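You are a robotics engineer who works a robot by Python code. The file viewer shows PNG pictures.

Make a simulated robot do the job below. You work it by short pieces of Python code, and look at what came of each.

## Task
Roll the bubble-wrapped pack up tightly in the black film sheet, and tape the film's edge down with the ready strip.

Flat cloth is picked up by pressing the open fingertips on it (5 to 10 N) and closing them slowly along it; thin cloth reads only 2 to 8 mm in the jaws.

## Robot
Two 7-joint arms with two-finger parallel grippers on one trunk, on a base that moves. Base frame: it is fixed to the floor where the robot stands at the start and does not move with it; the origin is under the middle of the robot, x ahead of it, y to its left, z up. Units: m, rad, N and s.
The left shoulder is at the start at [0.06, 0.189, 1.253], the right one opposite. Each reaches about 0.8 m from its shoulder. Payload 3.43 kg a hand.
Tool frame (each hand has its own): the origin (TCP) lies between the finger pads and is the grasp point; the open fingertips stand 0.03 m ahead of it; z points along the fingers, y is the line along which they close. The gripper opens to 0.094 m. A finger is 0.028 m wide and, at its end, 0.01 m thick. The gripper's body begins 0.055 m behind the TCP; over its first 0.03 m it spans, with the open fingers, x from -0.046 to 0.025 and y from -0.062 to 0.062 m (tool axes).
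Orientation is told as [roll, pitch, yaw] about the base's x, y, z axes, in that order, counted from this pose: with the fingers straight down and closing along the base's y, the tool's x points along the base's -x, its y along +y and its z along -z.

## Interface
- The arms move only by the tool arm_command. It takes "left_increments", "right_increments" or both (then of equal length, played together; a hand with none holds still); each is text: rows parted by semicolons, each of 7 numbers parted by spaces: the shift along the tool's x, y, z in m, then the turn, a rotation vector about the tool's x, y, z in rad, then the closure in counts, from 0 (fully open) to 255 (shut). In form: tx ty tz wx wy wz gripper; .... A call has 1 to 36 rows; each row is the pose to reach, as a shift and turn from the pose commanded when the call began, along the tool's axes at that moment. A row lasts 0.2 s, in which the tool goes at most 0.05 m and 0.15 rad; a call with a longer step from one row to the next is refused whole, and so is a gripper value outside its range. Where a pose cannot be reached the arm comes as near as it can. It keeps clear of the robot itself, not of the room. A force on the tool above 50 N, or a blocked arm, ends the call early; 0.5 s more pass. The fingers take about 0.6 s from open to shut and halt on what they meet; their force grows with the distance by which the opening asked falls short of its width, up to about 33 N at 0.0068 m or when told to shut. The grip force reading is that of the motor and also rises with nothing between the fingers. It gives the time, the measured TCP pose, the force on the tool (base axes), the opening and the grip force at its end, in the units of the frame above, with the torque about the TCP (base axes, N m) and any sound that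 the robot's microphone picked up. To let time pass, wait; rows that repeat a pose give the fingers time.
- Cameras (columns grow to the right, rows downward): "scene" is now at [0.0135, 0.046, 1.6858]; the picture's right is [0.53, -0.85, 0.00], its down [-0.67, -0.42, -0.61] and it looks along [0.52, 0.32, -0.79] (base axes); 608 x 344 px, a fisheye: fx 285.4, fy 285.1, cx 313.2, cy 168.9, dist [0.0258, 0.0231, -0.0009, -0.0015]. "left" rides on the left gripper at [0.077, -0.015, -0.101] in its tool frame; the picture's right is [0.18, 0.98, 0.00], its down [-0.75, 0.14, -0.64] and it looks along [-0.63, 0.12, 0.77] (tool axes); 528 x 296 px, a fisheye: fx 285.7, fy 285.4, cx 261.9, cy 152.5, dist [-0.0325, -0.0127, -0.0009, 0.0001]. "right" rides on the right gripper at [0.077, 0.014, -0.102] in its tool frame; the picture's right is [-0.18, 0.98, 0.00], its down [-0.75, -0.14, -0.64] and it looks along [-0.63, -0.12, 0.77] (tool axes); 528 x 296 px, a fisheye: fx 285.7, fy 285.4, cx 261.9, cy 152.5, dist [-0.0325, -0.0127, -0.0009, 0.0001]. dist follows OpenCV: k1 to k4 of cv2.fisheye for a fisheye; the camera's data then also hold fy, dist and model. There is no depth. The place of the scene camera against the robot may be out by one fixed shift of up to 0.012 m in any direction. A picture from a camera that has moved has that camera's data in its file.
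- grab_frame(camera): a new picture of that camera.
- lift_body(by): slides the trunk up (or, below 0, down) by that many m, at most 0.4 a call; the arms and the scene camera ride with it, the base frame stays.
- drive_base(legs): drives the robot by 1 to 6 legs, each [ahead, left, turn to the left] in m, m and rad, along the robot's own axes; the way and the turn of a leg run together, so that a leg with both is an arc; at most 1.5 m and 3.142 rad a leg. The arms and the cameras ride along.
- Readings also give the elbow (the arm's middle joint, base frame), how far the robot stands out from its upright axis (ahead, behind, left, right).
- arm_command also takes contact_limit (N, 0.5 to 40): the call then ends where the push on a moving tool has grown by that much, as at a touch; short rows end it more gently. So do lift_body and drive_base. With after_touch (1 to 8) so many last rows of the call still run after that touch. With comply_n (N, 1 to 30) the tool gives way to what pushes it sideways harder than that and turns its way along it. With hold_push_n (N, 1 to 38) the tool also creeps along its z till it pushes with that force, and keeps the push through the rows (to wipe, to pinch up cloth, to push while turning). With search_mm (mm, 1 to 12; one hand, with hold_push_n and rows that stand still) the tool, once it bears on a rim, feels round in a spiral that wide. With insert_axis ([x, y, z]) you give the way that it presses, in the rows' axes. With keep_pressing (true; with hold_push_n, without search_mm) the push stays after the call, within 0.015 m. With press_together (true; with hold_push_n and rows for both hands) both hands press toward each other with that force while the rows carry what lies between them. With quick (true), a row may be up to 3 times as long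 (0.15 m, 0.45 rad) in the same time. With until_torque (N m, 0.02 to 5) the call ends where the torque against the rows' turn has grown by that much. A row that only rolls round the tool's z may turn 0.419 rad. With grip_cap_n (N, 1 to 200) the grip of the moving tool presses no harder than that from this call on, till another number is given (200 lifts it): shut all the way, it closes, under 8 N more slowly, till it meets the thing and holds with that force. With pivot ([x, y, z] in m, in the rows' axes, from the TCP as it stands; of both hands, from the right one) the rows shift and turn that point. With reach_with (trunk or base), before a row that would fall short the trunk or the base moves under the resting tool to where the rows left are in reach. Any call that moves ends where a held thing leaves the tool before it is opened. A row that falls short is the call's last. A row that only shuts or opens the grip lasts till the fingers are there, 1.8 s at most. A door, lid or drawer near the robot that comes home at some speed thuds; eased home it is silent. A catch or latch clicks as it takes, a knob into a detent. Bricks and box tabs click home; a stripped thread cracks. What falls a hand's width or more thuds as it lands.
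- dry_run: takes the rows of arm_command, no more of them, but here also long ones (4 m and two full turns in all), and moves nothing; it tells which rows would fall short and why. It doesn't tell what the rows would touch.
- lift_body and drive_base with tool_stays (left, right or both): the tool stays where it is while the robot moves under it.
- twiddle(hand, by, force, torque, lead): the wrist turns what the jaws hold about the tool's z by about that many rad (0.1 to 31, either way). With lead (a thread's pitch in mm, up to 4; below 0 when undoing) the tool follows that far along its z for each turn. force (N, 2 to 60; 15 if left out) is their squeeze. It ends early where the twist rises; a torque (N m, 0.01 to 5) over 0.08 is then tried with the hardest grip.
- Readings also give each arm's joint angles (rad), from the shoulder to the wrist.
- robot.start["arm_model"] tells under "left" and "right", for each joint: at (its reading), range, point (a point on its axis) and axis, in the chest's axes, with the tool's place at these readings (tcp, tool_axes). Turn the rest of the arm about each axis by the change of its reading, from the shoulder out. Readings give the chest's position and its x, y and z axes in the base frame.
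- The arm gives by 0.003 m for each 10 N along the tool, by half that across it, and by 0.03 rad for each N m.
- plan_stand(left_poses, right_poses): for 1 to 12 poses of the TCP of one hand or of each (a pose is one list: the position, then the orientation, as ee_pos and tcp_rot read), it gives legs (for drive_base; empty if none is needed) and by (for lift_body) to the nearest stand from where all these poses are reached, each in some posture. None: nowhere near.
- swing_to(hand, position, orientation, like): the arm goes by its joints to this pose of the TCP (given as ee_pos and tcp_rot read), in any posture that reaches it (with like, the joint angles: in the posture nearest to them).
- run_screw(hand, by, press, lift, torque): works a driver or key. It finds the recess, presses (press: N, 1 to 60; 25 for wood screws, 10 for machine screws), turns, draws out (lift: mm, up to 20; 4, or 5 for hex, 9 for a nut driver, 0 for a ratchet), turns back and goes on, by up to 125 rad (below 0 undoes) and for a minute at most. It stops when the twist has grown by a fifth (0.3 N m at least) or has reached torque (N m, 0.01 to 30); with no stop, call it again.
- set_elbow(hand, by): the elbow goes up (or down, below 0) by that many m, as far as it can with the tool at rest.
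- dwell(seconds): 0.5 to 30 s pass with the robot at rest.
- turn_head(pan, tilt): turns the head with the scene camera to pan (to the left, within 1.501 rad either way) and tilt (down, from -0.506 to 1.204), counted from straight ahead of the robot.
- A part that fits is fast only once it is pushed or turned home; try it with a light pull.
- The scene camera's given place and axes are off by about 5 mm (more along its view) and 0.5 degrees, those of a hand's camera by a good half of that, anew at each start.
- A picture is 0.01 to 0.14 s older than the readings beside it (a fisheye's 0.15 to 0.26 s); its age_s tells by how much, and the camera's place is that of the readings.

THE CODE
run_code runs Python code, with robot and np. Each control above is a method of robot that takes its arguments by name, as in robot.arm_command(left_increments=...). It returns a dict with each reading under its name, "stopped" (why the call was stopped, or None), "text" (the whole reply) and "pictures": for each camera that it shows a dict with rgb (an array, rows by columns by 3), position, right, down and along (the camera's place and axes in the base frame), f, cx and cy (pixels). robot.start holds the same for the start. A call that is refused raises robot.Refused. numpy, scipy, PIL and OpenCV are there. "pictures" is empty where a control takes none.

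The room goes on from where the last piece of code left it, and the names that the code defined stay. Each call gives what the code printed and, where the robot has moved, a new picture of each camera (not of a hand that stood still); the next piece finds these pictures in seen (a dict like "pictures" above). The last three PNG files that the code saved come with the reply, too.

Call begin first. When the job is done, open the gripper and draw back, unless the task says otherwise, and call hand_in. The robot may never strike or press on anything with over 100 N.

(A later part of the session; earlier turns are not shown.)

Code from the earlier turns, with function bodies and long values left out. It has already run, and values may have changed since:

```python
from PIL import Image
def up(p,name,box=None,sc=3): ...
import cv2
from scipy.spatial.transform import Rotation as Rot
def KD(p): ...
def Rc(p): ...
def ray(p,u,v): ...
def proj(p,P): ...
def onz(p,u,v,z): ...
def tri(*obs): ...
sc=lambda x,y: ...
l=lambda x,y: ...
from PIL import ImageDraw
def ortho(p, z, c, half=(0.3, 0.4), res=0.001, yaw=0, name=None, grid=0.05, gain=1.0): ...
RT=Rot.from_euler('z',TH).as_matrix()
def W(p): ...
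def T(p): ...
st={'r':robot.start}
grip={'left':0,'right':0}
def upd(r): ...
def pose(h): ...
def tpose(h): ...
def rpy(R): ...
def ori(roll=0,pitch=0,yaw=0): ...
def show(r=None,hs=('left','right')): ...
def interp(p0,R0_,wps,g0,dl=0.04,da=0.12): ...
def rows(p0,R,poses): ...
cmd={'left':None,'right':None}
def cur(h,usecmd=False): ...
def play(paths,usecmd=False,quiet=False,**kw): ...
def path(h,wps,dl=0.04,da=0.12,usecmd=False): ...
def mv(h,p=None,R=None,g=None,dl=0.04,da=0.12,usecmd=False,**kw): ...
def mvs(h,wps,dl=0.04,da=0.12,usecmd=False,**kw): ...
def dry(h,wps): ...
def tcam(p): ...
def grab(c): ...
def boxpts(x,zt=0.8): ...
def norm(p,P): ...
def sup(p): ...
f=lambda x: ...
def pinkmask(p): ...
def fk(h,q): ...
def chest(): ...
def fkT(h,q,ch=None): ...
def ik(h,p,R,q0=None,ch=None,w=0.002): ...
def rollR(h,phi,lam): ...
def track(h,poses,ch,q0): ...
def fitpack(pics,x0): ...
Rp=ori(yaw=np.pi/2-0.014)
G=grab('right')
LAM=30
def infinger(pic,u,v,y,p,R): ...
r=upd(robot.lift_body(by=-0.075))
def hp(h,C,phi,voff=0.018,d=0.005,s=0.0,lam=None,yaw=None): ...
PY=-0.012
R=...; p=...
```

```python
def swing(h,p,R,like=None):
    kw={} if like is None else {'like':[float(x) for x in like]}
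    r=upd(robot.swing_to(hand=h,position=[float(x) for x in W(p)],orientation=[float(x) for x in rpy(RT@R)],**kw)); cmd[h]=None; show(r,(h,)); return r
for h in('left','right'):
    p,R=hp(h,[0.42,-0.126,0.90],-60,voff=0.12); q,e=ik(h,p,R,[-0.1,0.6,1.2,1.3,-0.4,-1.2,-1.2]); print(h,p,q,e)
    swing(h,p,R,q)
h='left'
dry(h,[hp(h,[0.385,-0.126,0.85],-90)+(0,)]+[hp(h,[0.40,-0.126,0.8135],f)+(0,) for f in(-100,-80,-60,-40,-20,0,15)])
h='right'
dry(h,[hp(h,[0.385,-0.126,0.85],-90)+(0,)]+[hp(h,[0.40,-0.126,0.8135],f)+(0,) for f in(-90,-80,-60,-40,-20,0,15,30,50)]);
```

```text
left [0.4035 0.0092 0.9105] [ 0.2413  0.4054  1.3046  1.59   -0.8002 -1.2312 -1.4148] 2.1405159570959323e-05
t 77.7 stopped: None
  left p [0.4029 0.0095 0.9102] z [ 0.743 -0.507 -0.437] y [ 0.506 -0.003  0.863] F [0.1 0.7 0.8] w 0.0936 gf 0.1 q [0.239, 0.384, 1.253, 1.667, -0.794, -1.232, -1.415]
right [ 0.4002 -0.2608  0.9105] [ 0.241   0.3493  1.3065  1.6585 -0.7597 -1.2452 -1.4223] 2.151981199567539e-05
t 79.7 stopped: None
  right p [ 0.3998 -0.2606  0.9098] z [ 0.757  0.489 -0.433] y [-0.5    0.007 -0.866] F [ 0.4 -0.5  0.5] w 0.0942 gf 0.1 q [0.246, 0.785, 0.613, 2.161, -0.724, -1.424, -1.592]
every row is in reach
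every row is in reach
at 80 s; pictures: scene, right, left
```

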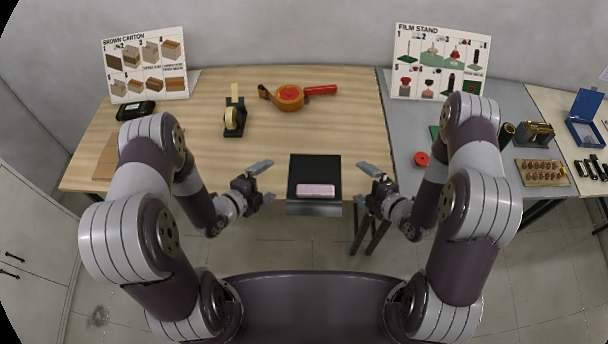

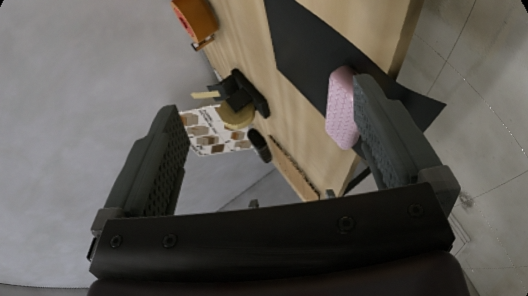

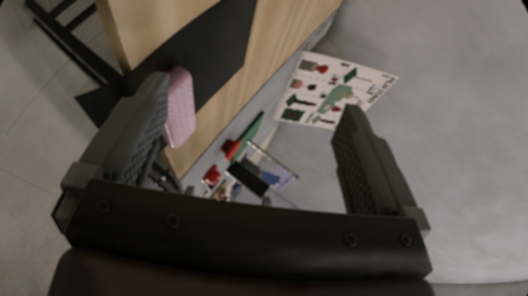

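```python
def look(p,target,fov=0.7,size=(800,600),name=None,gain=1.6,marks=None):
    o=np.array(p['position']); z=np.asarray(target,float)-o; z/=np.linalg.norm(z)
    x=np.cross(z,[0,0,1.]); x/=np.linalg.norm(x); y=np.cross(z,x)
    f=size[0]/2/np.tan(fov/2); U,V=np.meshgrid(np.arange(size[0])-size[0]/2,np.arange(size[1])-size[1]/2)
    P=o+z+U[...,None]/f*x+V[...,None]/f*y
    uv=proj(p,P).astype(np.float32); im=cv2.remap(p['rgb'],uv[...,0],uv[...,1],cv2.INTER_CUBIC)
    im=Image.fromarray((255*(im/255.)**(1/gain)).astype(np.uint8))
    if marks is not None:
        d=ImageDraw.Draw(im)
        for M in marks:
            c=np.asarray(M)-o; d.line([(size[0]/2+f*(a@x)/(a@z),size[1]/2+f*(a@y)/(a@z)) for a in c],fill=(0,255,0),width=1)
    if name: im.save(name)
    return im
def dry2(wl,wr):
    a={}
    for h,w in(('left',wl),('right',wr)):
        p0,R=tpose(h); a[h+'_increments']=rows(p0,R,[(x[0],x[1],x[2]) for x in w])
    r=robot.dry_run(**a); print(r['text']); return r
Ce=np.array([0.395,-0.126,0.8135])
for vo in(0.012,0.02,0.03):
    print('voff',vo)
    dry2([hp('left',Ce,0,vo,d=-0.05)+(120,),hp('left',Ce,0,vo)+(120,),hp('left',Ce,0,vo)+(120,)],[hp('right',Ce,-90,0.1,d=-0.04)+(160,),hp('right',Ce,-90,vo,d=-0.04)+(160,),hp('right',Ce,-90,vo)+(160,)])
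GL=grab('left');GR=grab('right')
look(GL,[0.42,-0.126,0.81],1.0,name='a.png');look(GR,[0.42,-0.126,0.81],1.0,name='b.png');
```

```text
voff 0.012
every row is in reach
voff 0.02
every row is in reach
voff 0.03
every row is in reach
at 80 s; pictures: scene, a.png, b.png
```

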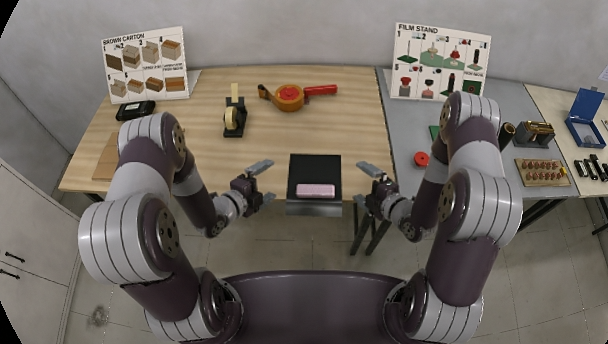

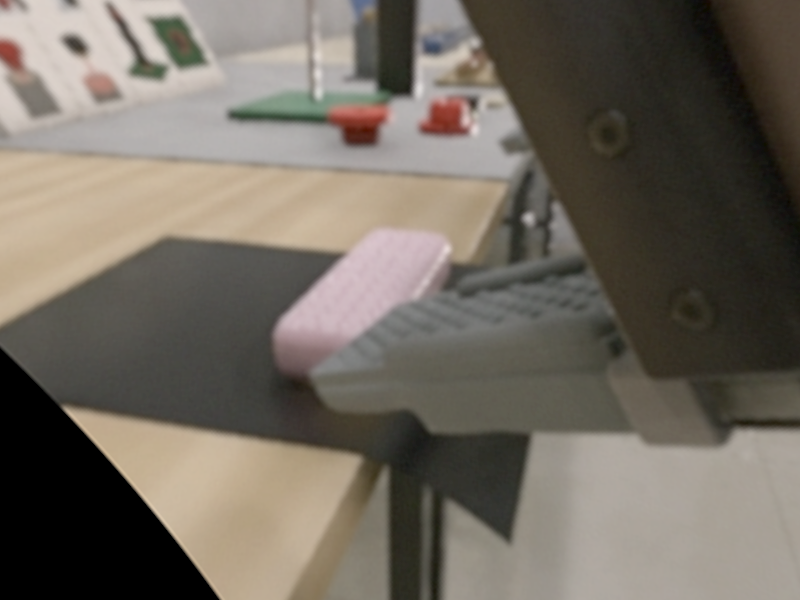

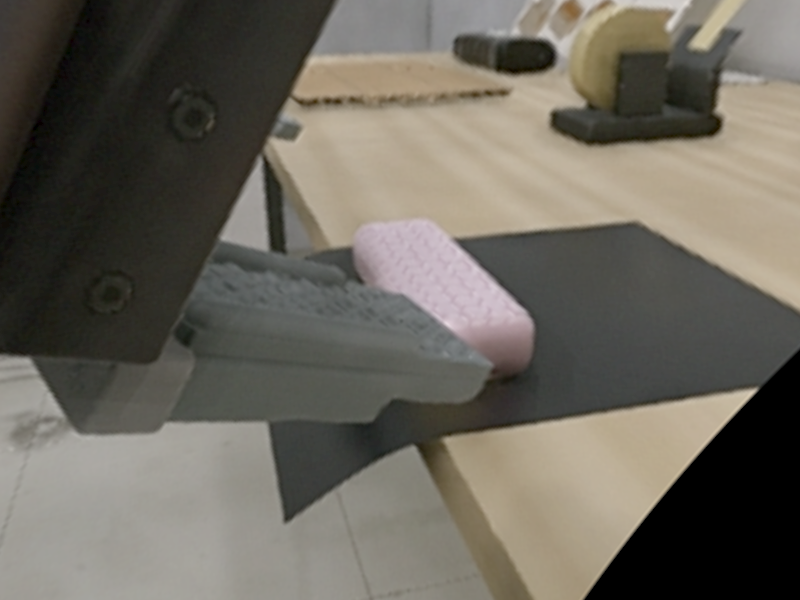

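```python
def g_of(w): return int(round(255*(1-w/0.094)))
def nearp(h,u,z,phi,w,voff): return hp(h,[u,-0.126,z],phi,voff,d=0,s=w/2)+(g_of(w),)
def views(t=(0.42,-0.126,0.815),fov=0.9,hs=('left','right'),marks=None):
    global GL,GR
    GL=grab('left');GR=grab('right')
    ims=[np.array(look(p,t,fov,size=(700,600),marks=marks)) for p in(GL,GR)]
    Image.fromarray(np.hstack(ims)).save('a.png')
def scene(t=(0.43,-0.126,0.815),fov=0.33):
    global SS
    SS=grab('scene'); look(SS,t,fov,name='b.png')
mvs('left',[nearp('left',0.35,0.85,-90,0.094,0.06),nearp('left',0.335,0.745,-90,0.094,0.008),nearp('left',0.392,0.745,-90,0.094,0.008)],dl=0.025)
mv('right',*hp('right',[0.39,-0.126,0.85],-80,0.11),g=0)
views()
mvs('left',[nearp('left',0.393,0.80,-90,0.094,0.008)],dl=0.005)
GR=grab('right'); look(GR,(0.42,-0.126,0.815),0.9,name='c.png'); scene()
```

```text
t 82.8 stopped: None
  left p [ 0.3124 -0.0896  0.8161] z [ 0.86  -0.51  -0.003] y [-0.001 -0.007  1.   ] F [-0.8  0.1 -0.4] w 0.0936 gf 0.2 q [-0.511, 1.061, 1.607, 0.904, -0.035, -2.002, -1.593]
  >> left hand out of reach, approached as far as the arm can: row 10 (row 10: the arm would meet the robot's body; short by 0.026 m and 0.0 rad)
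t 84.6 stopped: None
  right p [ 0.3685 -0.2512  0.8547] z [ 0.858  0.492 -0.151] y [-0.173  0.001 -0.985] F [1.2 0.6 0.2] w 0.0942 gf 0.0 q [0.264, 1.162, 0.826, 1.791, -0.813, -1.874, -1.937]
t 87.6 stopped: None
  left p [ 0.3678 -0.1034  0.8448] z [ 0.86  -0.51   0.002] y [-0.001  0.002  1.   ] F [-0.5 -0.5  0.1] w 0.0936 gf 0.1 q [-0.415, 0.901, 1.504, 1.056, -0.134, -1.89, -1.613]
at 88 s; pictures: scene, right, left, a.png, c.png, b.png
```

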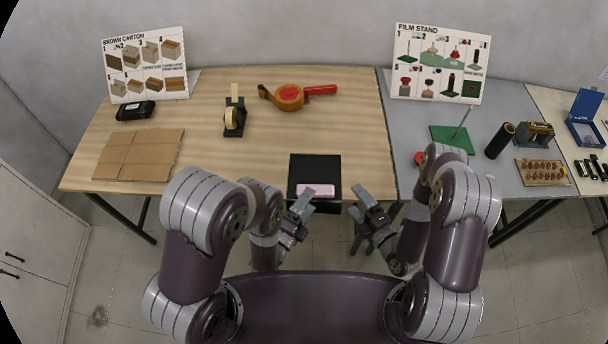

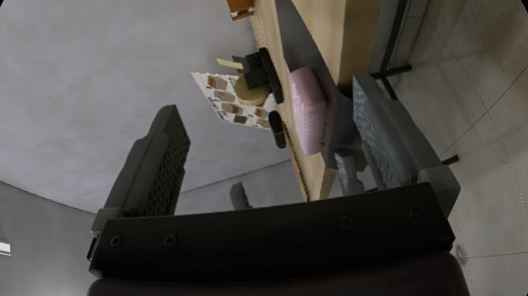

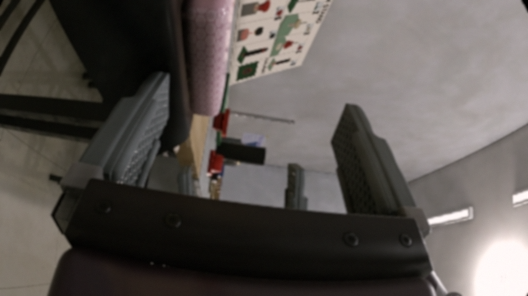

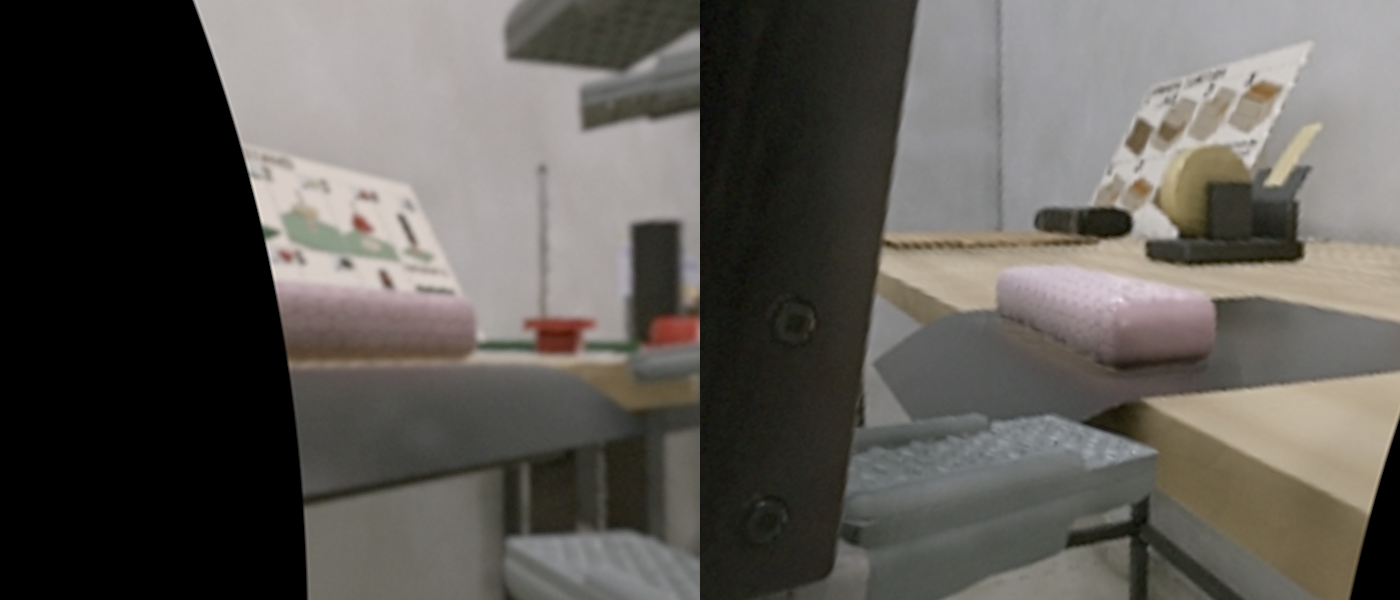

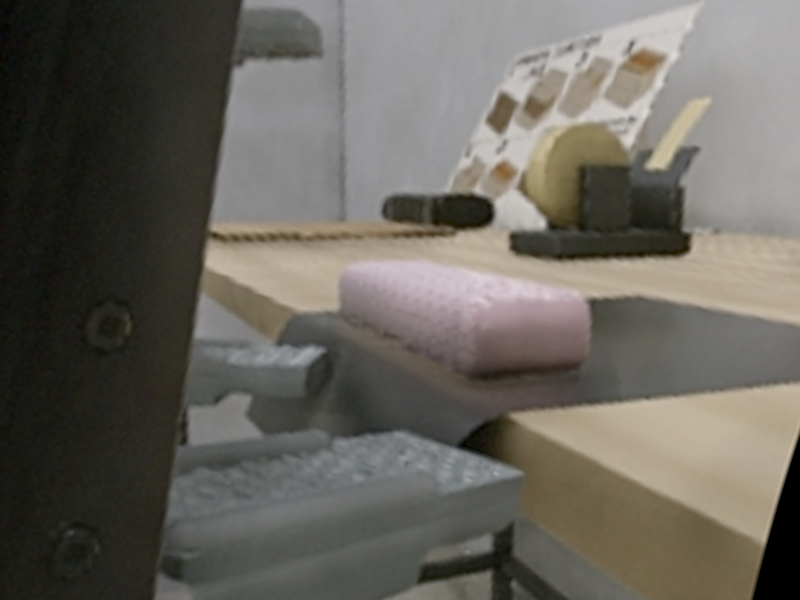

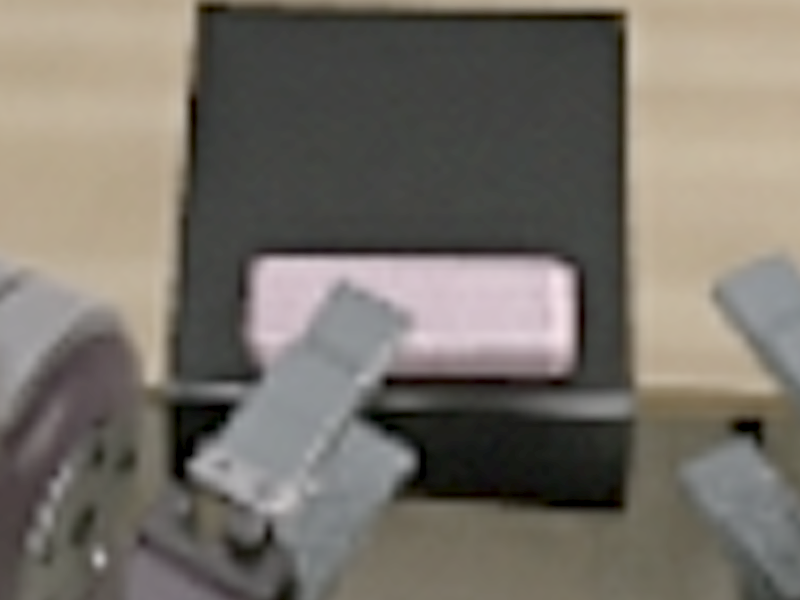

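```python
_play=play
class Short(Exception): pass
def play(paths,usecmd=False,quiet=False,ok_stop=False,**kw):
    n=max(len(v) for v in paths.values())
    paths={h:v+[v[-1]]*(n-len(v)) for h,v in paths.items()}
    base={h:cur(h,usecmd) for h in paths}
    for i in range(0,n,36):
        a={h+'_increments':rows(*base[h],v[i:i+36]) for h,v in paths.items()}
        r=upd(robot.arm_command(**a,**kw)); short='out of reach' in r['text']
        for h,v in paths.items():
            e=v[i:i+36][-1]; base[h]=(e[0],e[1]); grip[h]=e[2]
            cmd[h]=None if (r['stopped'] or short or 'hold_push_n' in kw) else base[h]
        if r['stopped'] or short: break
    if not quiet or short or r['stopped']: show(r,tuple(paths))
    if short or (r['stopped'] and not ok_stop and 'contact_limit' not in kw): raise Short('halted')
    return r
mvs('left',[nearp('left',0.36,0.81,-85,0.094,0.02)],dl=0.01)
r=upd(robot.drive_base(legs=[[-0.04,0,0]])); print(chest()); cmd={'left':None,'right':None}
dry('left',[nearp('left',0.34,0.78,-85,0.094,0.008),nearp('left',0.34,0.745,-85,0.094,0.008),nearp('left',0.392,0.745,-85,0.094,0.008),nearp('left',0.394,0.803,-85,0.094,0.008),nearp('left',0.397,0.807,-60,0.08,0.008),nearp('left',0.401,0.81,-30,0.07,0.008),nearp('left',0.404,0.8105,0,0.07,0.008)])
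h='right'
dry(h,[hp(h,[0.35,-0.126,0.82],-90)+(0,)]+[hp(h,[0.395,-0.126,0.8135],f)+(0,) for f in(-90,-80,-60,-40,-20,0)]+[hp(h,[0.41,-0.126,0.822],f)+(0,) for f in(15,30,45,50)]);
views();scene()
```

```text
t 89.3 stopped: None
  left p [ 0.3385 -0.0912  0.8588] z [ 0.853 -0.517 -0.075] y [ 0.085 -0.004  0.996] F [ 0.6  0.3 -0.2] w 0.0936 gf 0.1 q [-0.405, 0.817, 1.506, 1.269, -0.157, -1.943, -1.597]
(array([-0.0481, -0.1274,  1.1578]), array([[ 1.    , -0.007 , -0.    ],
       [ 0.007 ,  1.    , -0.0006],
       [ 0.0001,  0.0006,  1.    ]]))
every row is in reach
every row is in reach
at 91 s; pictures: scene, right, left, a.png, b.png
```

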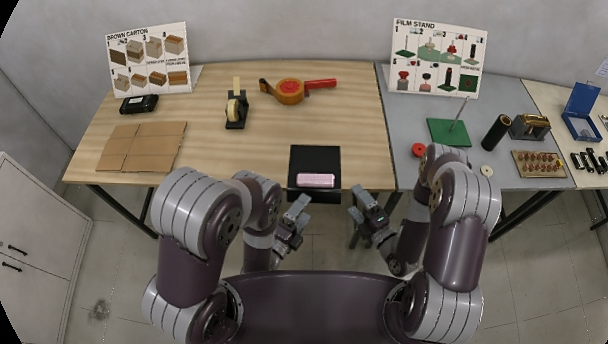

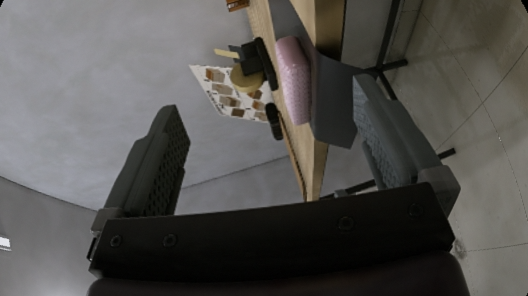

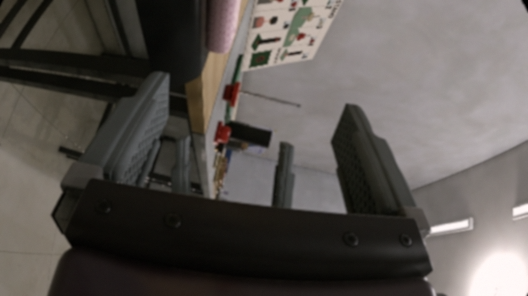

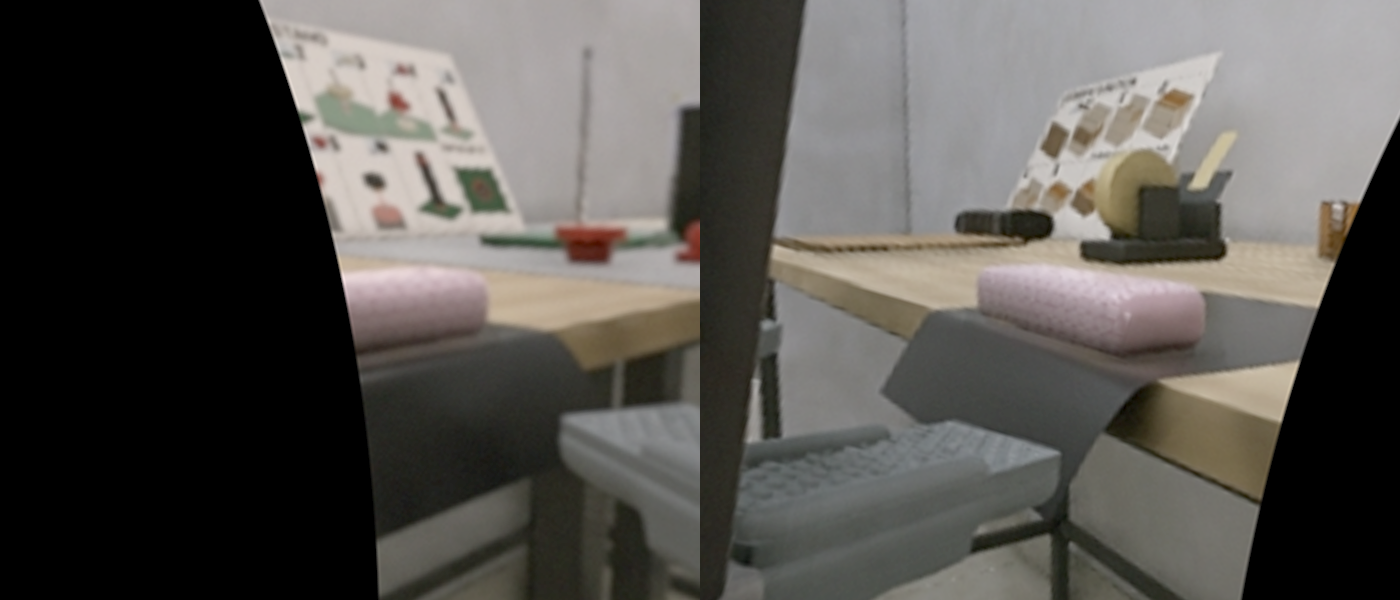

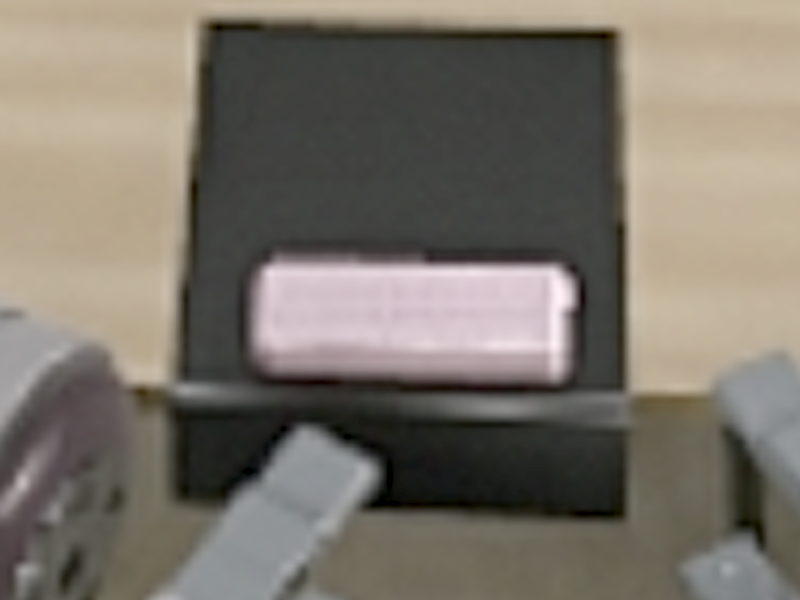

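```python
mvs('left',[nearp('left',0.335,0.79,-85,0.094,0.008),nearp('left',0.338,0.745,-85,0.094,0.008),nearp('left',0.392,0.745,-85,0.094,0.008)],dl=0.02)
mv('right',*hp('right',[0.40,-0.126,0.84],-80,0.13),g=0)
mvs('left',[nearp('left',0.394,0.801,-85,0.094,0.008)],dl=0.005,usecmd=True)
views(); scene()
```

```text
t 92.6 stopped: None
  left p [ 0.3735 -0.1006  0.7929] z [ 0.857 -0.51  -0.076] y [ 0.088 -0.001  0.996] F [-0.5  0.2  0.4] w 0.0936 gf 0.2 q [-0.314, 1.147, 1.283, 0.934, -0.229, -1.716, -1.578]
t 93.5 stopped: None
  right p [ 0.3766 -0.2719  0.8442] z [ 0.858  0.492 -0.15 ] y [-0.173  0.002 -0.985] F [0.2 0.2 0. ] w 0.0942 gf 0.0 q [0.304, 1.18, 0.73, 1.691, -0.82, -1.738, -1.819]
t 96.3 stopped: None
  left p [ 0.3742 -0.1023  0.8507] z [ 0.858 -0.508 -0.076] y [ 0.086 -0.002  0.996] F [-0.  -0.9  0.7] w 0.0936 gf 0.0 q [-0.318, 0.862, 1.363, 1.148, -0.225, -1.723, -1.58]
at 96 s; pictures: scene, right, left, a.png, b.png
```

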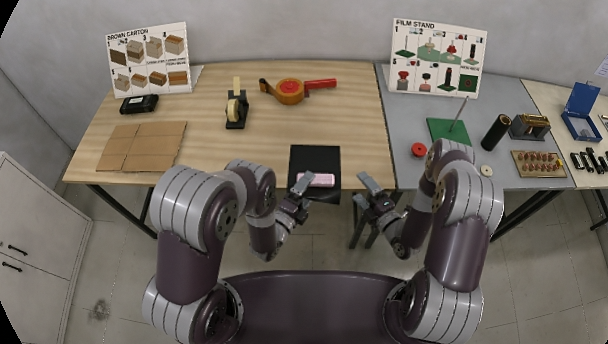

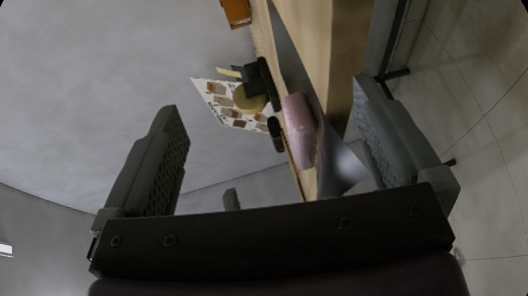

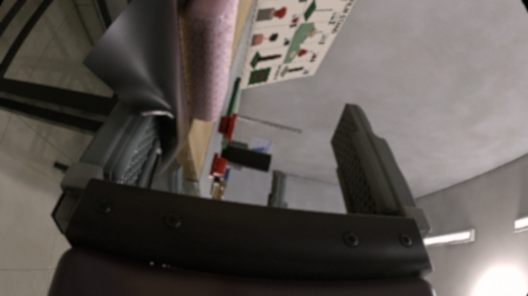

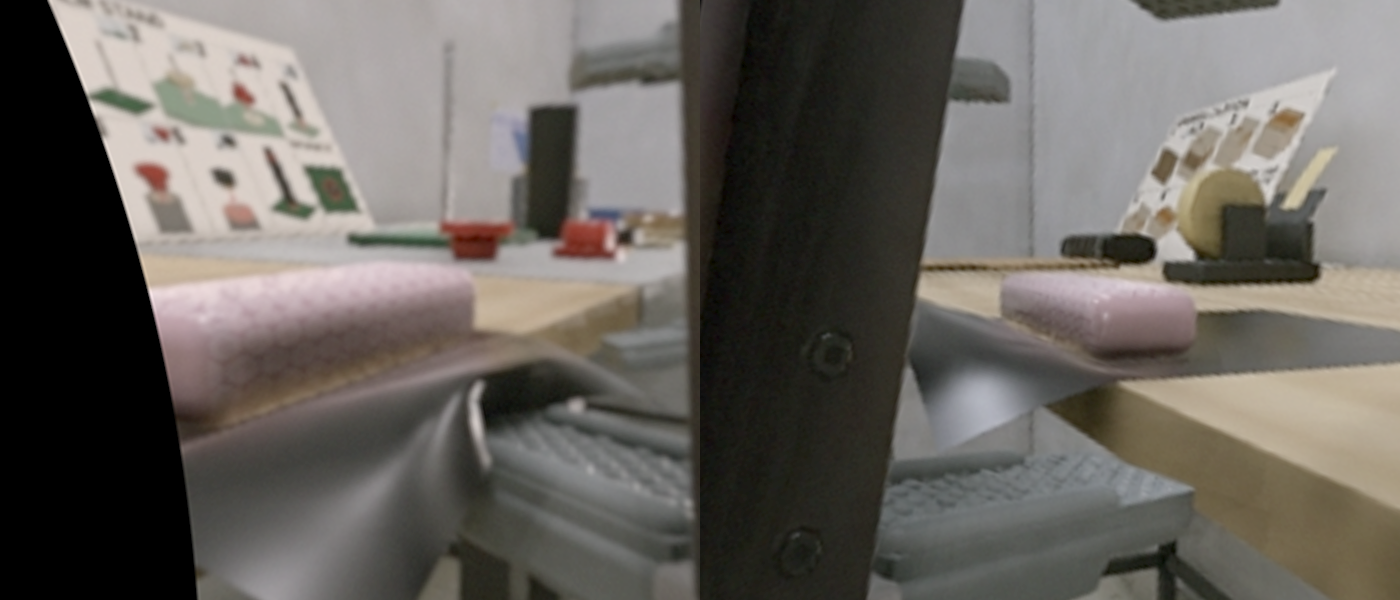

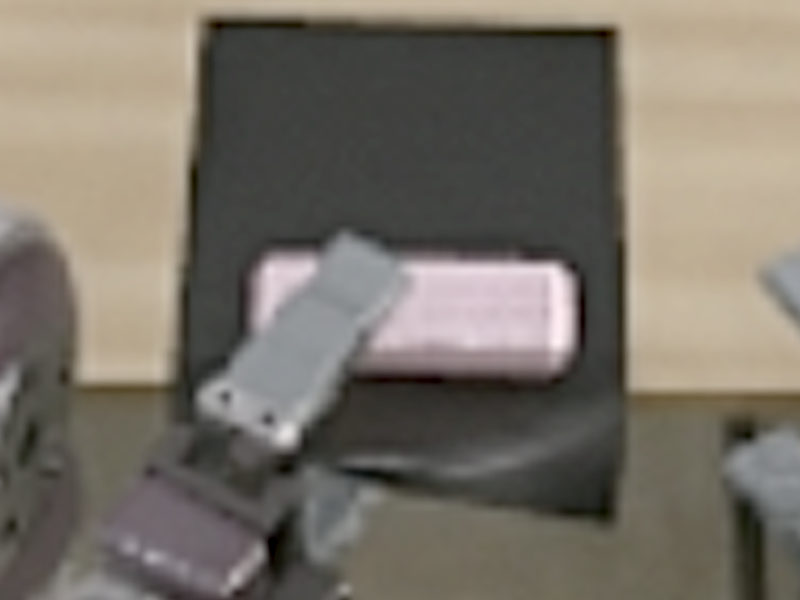

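```python
mvs('left',[nearp('left',0.382,0.806,-85,0.094,0.008),nearp('left',0.384,0.815,-75,0.094,0.008)],dl=0.003,da=0.04,usecmd=True)
views(t=(0.39,-0.126,0.815),fov=1.2); scene()
```

```text
t 98.8 stopped: None
  left p [ 0.3719 -0.1038  0.8674] z [ 0.832 -0.507 -0.225] y [ 0.261 -0.     0.965] F [0.1 0.1 0.5] w 0.0936 gf 0.0 q [-0.316, 0.658, 1.351, 1.356, -0.23, -1.562, -1.489]
at 99 s; pictures: scene, left, a.png, b.png
```

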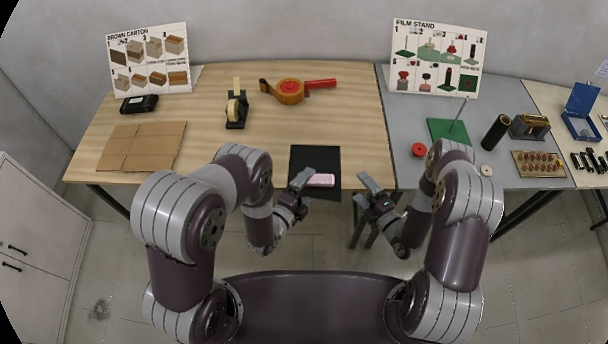

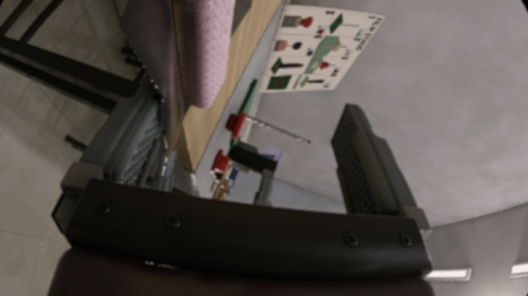

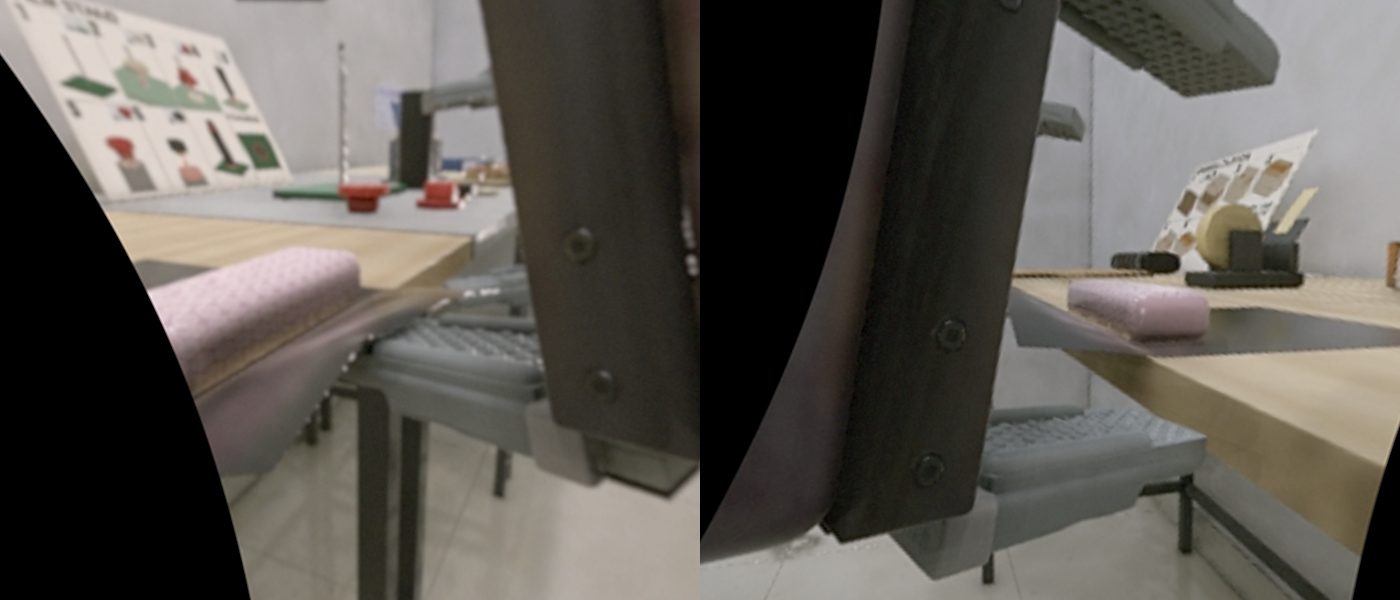

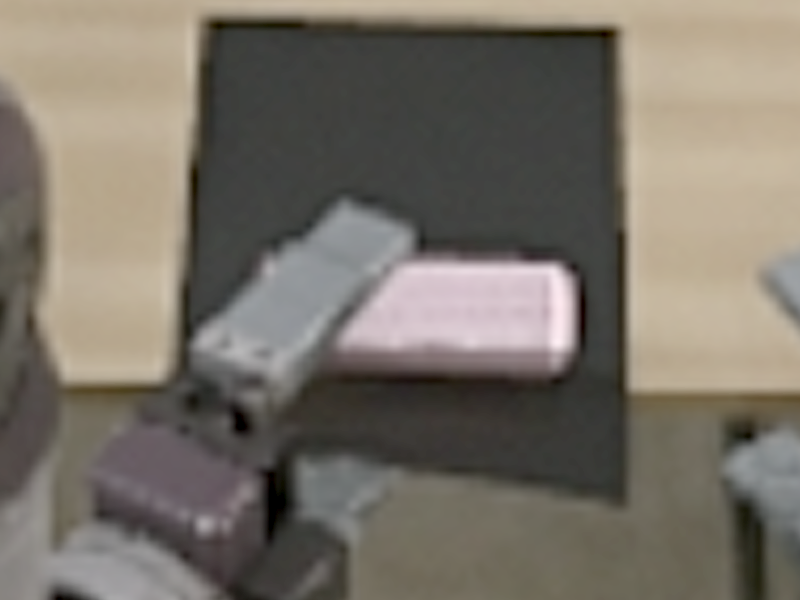

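```python
mvs('left',[nearp('left',0.399,0.817,-72,0.094,0.008),nearp('left',0.402,0.816,-55,0.09,0.008),nearp('left',0.405,0.814,-35,0.08,0.008)],dl=0.003,da=0.05,usecmd=True)
views(t=(0.41,-0.126,0.82),fov=1.1); scene()
```

```text
t 103.3 stopped: None
  left p [ 0.4255 -0.1028  0.8576] z [ 0.489 -0.507 -0.71 ] y [ 0.821 -0.006  0.57 ] F [-0.4  0.7 -0.1] w 0.0796 gf 0.0 q [-0.199, 0.585, 0.916, 1.501, -0.705, -0.672, -0.819]
at 103 s; pictures: scene, left, a.png, b.png
```

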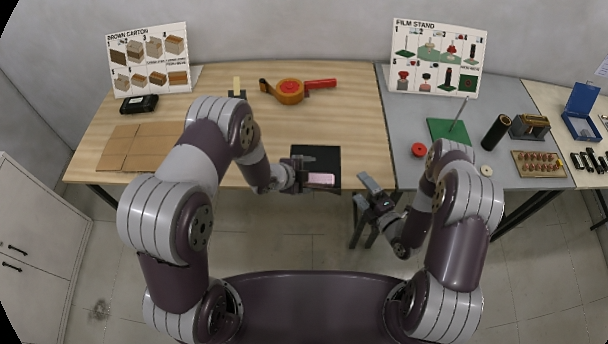

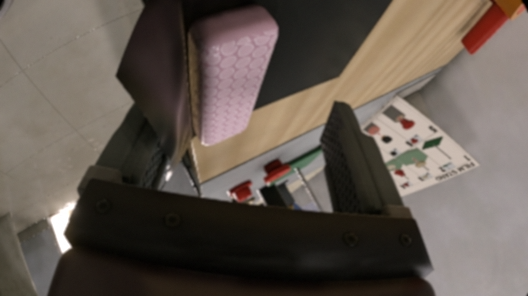

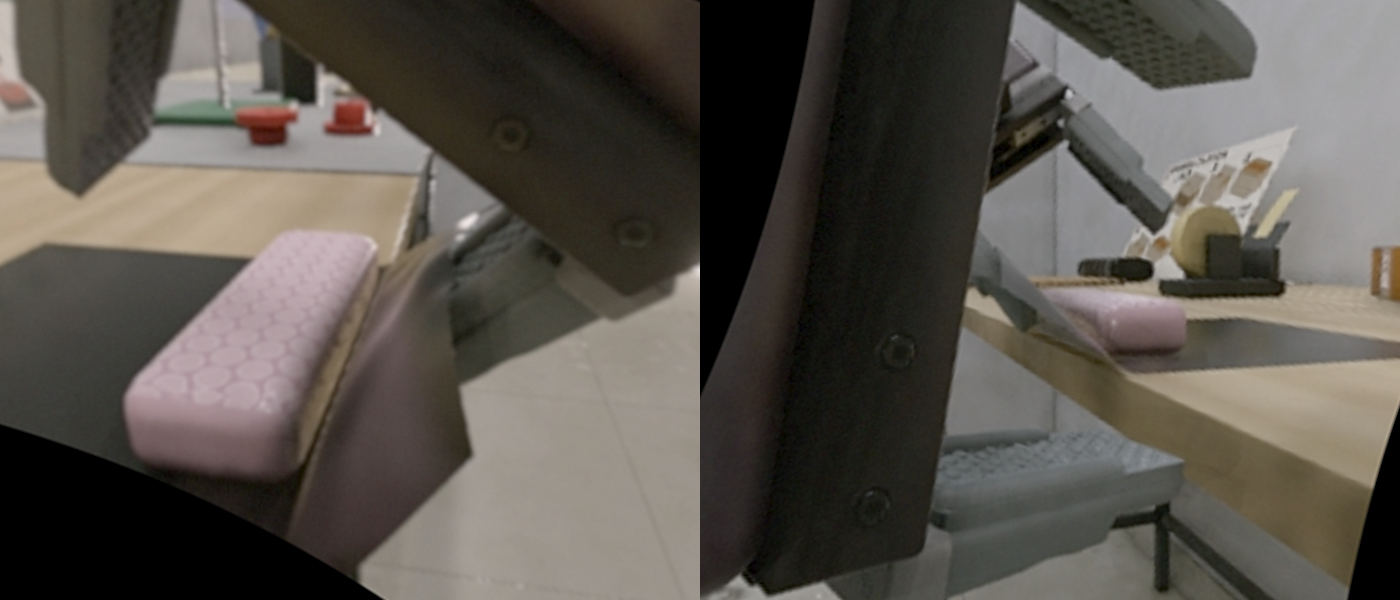

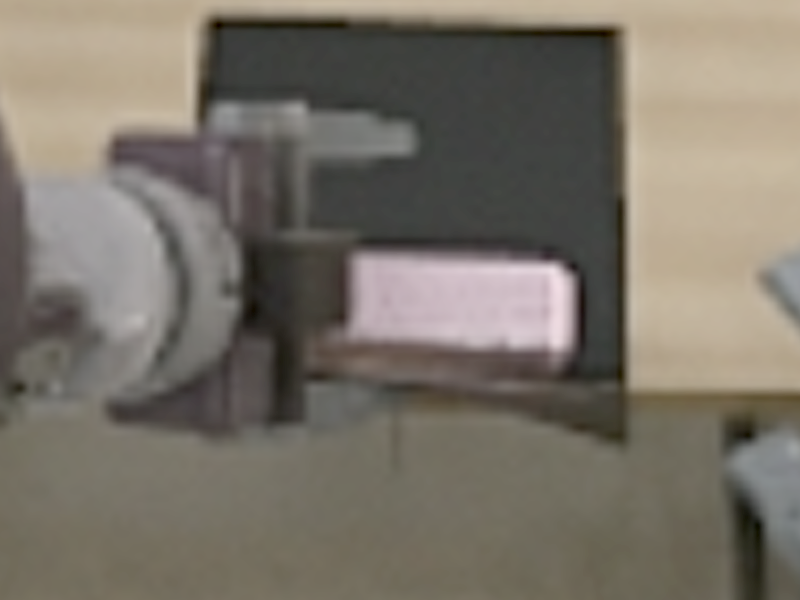

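```python
mvs('left',[nearp('left',0.407,0.812,-15,0.07,0.008),nearp('left',0.4085,0.8105,0,0.062,0.008)],dl=0.003,da=0.05,usecmd=True)
mvs('left',[nearp('left',0.409,0.8105,0,0.048,0.008)],dl=0.002,usecmd=True)
views(t=(0.42,-0.126,0.82),fov=1.1); scene()
```

```text
t 106.3 stopped: None
  left p [ 0.4423 -0.1027  0.8355] z [-0.004 -0.502 -0.865] y [ 1.    -0.004 -0.002] F [-0.6  0.5  0.4] w 0.0615 gf 0.1 q [-0.15, 1.082, 0.157, 1.515, -2.054, -0.599, 0.724]
t 107.4 stopped: None
  left p [ 0.4349 -0.1039  0.8355] z [-0.004 -0.502 -0.865] y [ 1.    -0.004 -0.002] F [ 0.3 -0.5 -1.2] w 0.0475 gf 0.1 q [-0.154, 1.063, 0.176, 1.539, -2.019, -0.586, 0.686]
at 108 s; pictures: scene, left, a.png, b.png
```

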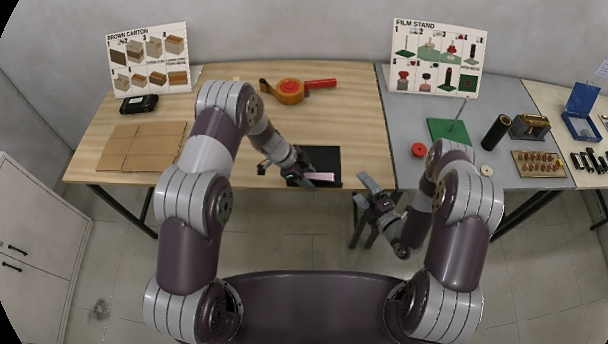

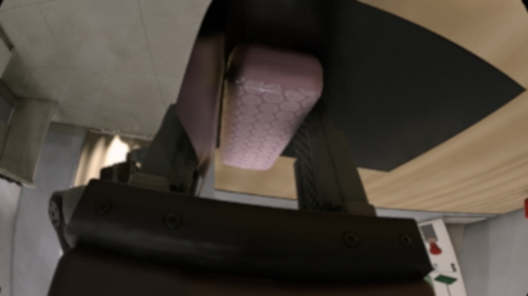

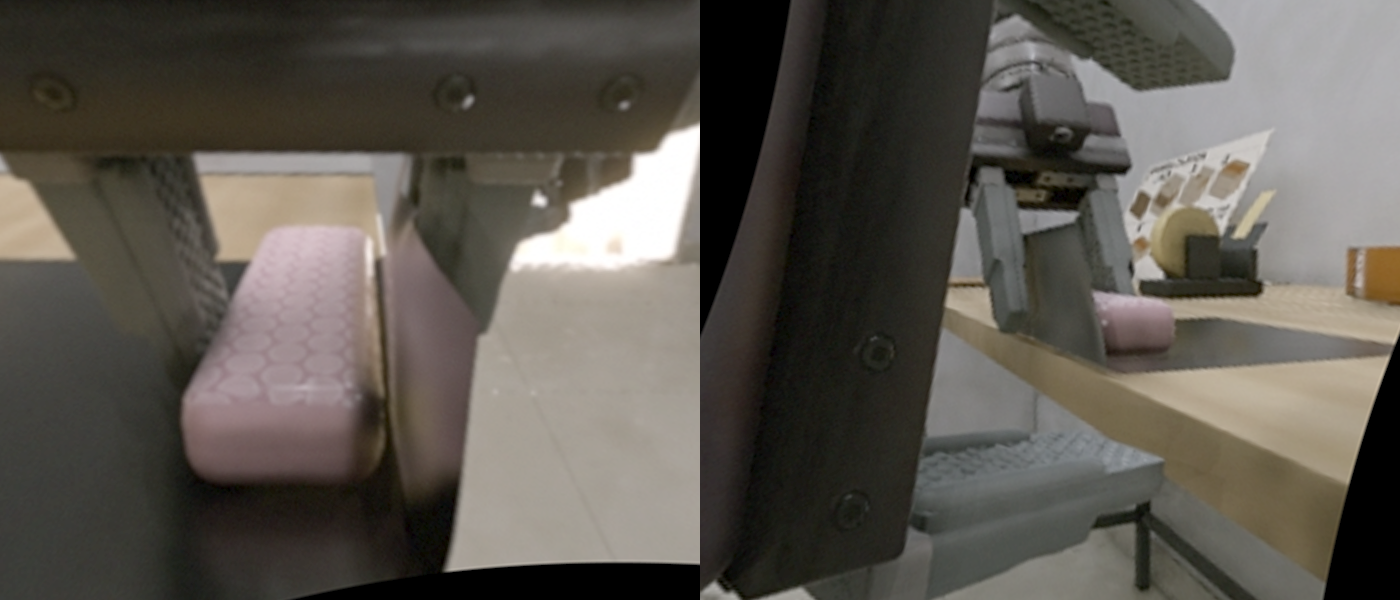

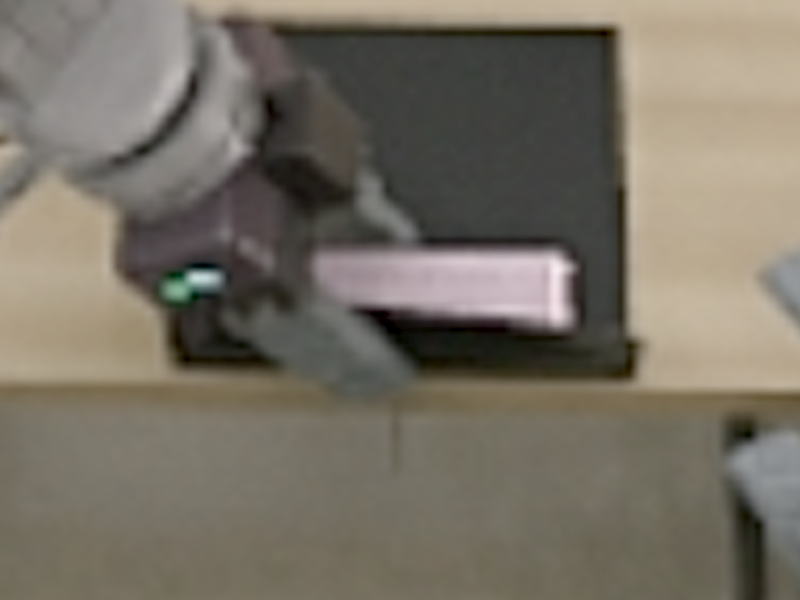

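```python
mv('left',None,None,g=255,grip_cap_n=12,usecmd=True)
mv('right',*hp('right',[0.425,-0.126,0.835],-70,0.125),g=0)
views(t=(0.43,-0.126,0.82),fov=0.9); scene()
```

```text
t 113.1 stopped: None
  left p [ 0.4348 -0.1041  0.8357] z [-0.008 -0.501 -0.865] y [ 1.    -0.012 -0.003] F [ 0.6 -0.2 -0.2] w 0.0414 gf 9.6 q [-0.155, 1.065, 0.175, 1.538, -2.028, -0.586, 0.691]
  >> left_mean force: [0.1, 0.0, -0.2]
  >> right_mean force: [0.06, -0.01, -0.01]
t 114.0 stopped: None
  right p [ 0.3985 -0.2674  0.8419] z [ 0.816  0.481 -0.32 ] y [-0.364 -0.001 -0.931] F [-13.1  -5.    6.3] w 0.0937 gf 0.0 q [0.23, 1.079, 0.661, 1.775, -0.709, -1.524, -1.637]
at 116 s; pictures: scene, right, left, a.png, b.png
```

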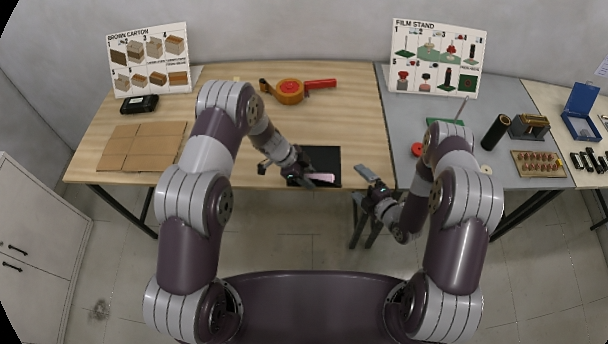

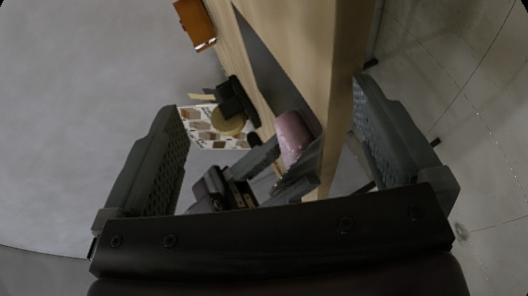

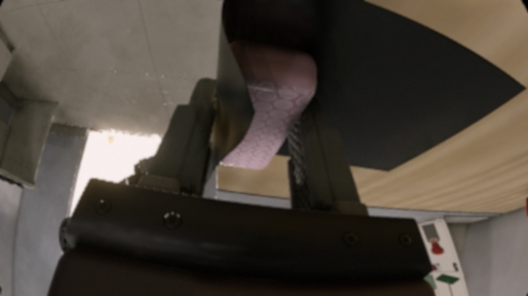

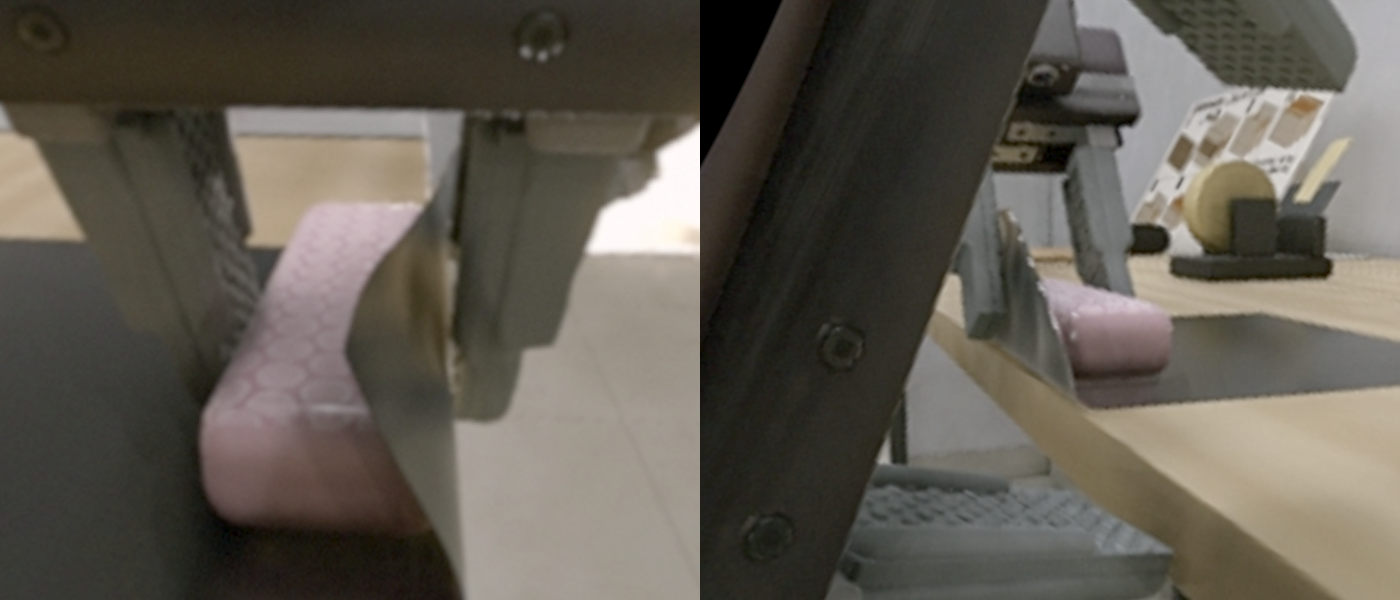

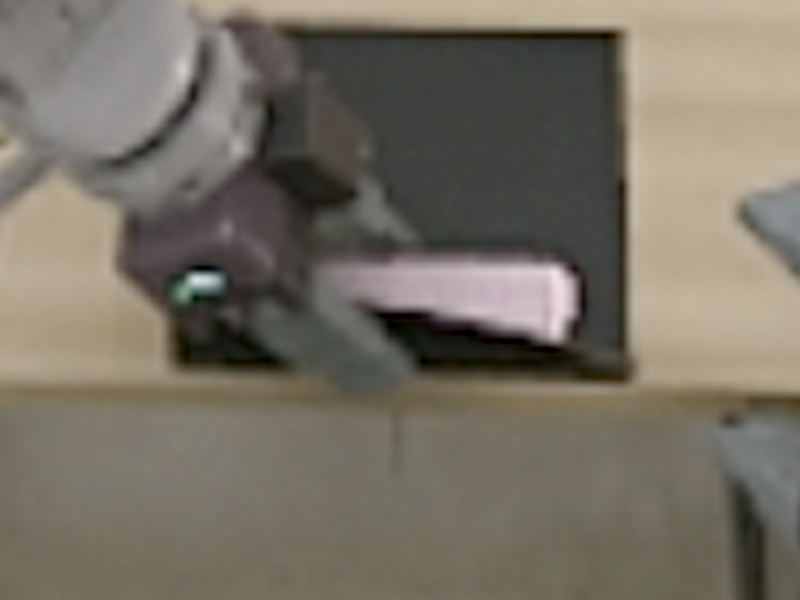

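```python
mv('right',*hp('right',[0.395,-0.126,0.84],-75,0.125),g=0,dl=0.015)
def boxgrid(x,y,z,step=0.005):
    ax=[np.linspace(a,b,max(2,int(abs(b-a)/step)+1)) for a,b in(x,y,z)]
    P=np.stack(np.meshgrid(*ax,indexing='ij'),-1).reshape(-1,3)
    on=np.zeros(len(P),bool)
    for i,(a,b) in enumerate((x,y,z)): on|=np.isclose(P[:,i],a)|np.isclose(P[:,i],b)
    return P[on]
_body=np.vstack([boxgrid((-0.046,0.025),(-0.062,0.062),(-0.085,-0.055),0.008),boxgrid((-0.05,0.045),(-0.055,0.055),(-0.2,-0.085),0.012),boxgrid((0.06,0.10),(-0.035,0.035),(-0.135,-0.09),0.01)])
def handpts(p,R,w):
    fs=[boxgrid((-0.014,0.014),(sg*w/2,sg*(w/2+0.010)),(0.01,0.03),0.004) for sg in(-1,1)]+[boxgrid((-0.014,0.014),(sg*w/2,sg*(w/2+0.017)),(-0.055,0.01),0.005) for sg in(-1,1)]
    return np.vstack(fs+[_body])@R.T+p
UE=0.4095
def tabclear(P):
    d=np.stack([UE-P[:,0],np.maximum(P[:,2]-0.80,0.775-P[:,2])],1)
    return (np.linalg.norm(np.maximum(d,0),axis=1)+np.minimum(d.max(1),0)).min()
from scipy.spatial import cKDTree
def width(h): return st['r'][h+'_gripper_width']
def wof(h,g): return width(h) if (g>=250 and grip[h]>=250) else 0.094*(1-g/255)
def check(h,poses,w=None):
    o='left' if h=='right' else 'right'; tr=cKDTree(handpts(*tpose(o),width(o))); a=b=9
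    for p,R,g in poses:
        P=handpts(p,R,w or wof(h,g)); a=min(a,tabclear(P)); b=min(b,tr.query(P)[0].min())
    return a,b
def go(h,wps,dl=0.01,da=0.08,mt=0.001,mh=0.004,usecmd=True,w=None,**kw):
    ps=path(h,wps,dl,da,usecmd); a,b=check(h,ps,w); print('clear table %.4f hand %.4f'%(a,b))
    if a<mt or b<mh: raise Short('clearance')
    return play({h:ps},usecmd,**kw)
print(check('left',[tpose('left')+(255,)]),check('right',[tpose('right')+(0,)]))
GL=grab('left'); look(GL,(0.43,-0.10,0.82),1.5,size=(1000,800),name='a.png',gain=2.0);
```

```text
t 118.6 stopped: None
  right p [ 0.379  -0.2643  0.8452] z [ 0.844  0.495 -0.206] y [-0.24   0.007 -0.971] F [-0.   0.2 -0.5] w 0.0941 gf 0.0 q [0.26, 1.134, 0.73, 1.733, -0.77, -1.693, -1.761]
(np.float64(0.0031232996858785445), np.float64(0.10957531143160083)) (np.float64(0.009753532598586023), np.float64(0.109563838793889))
at 119 s; pictures: scene, right, a.png
```

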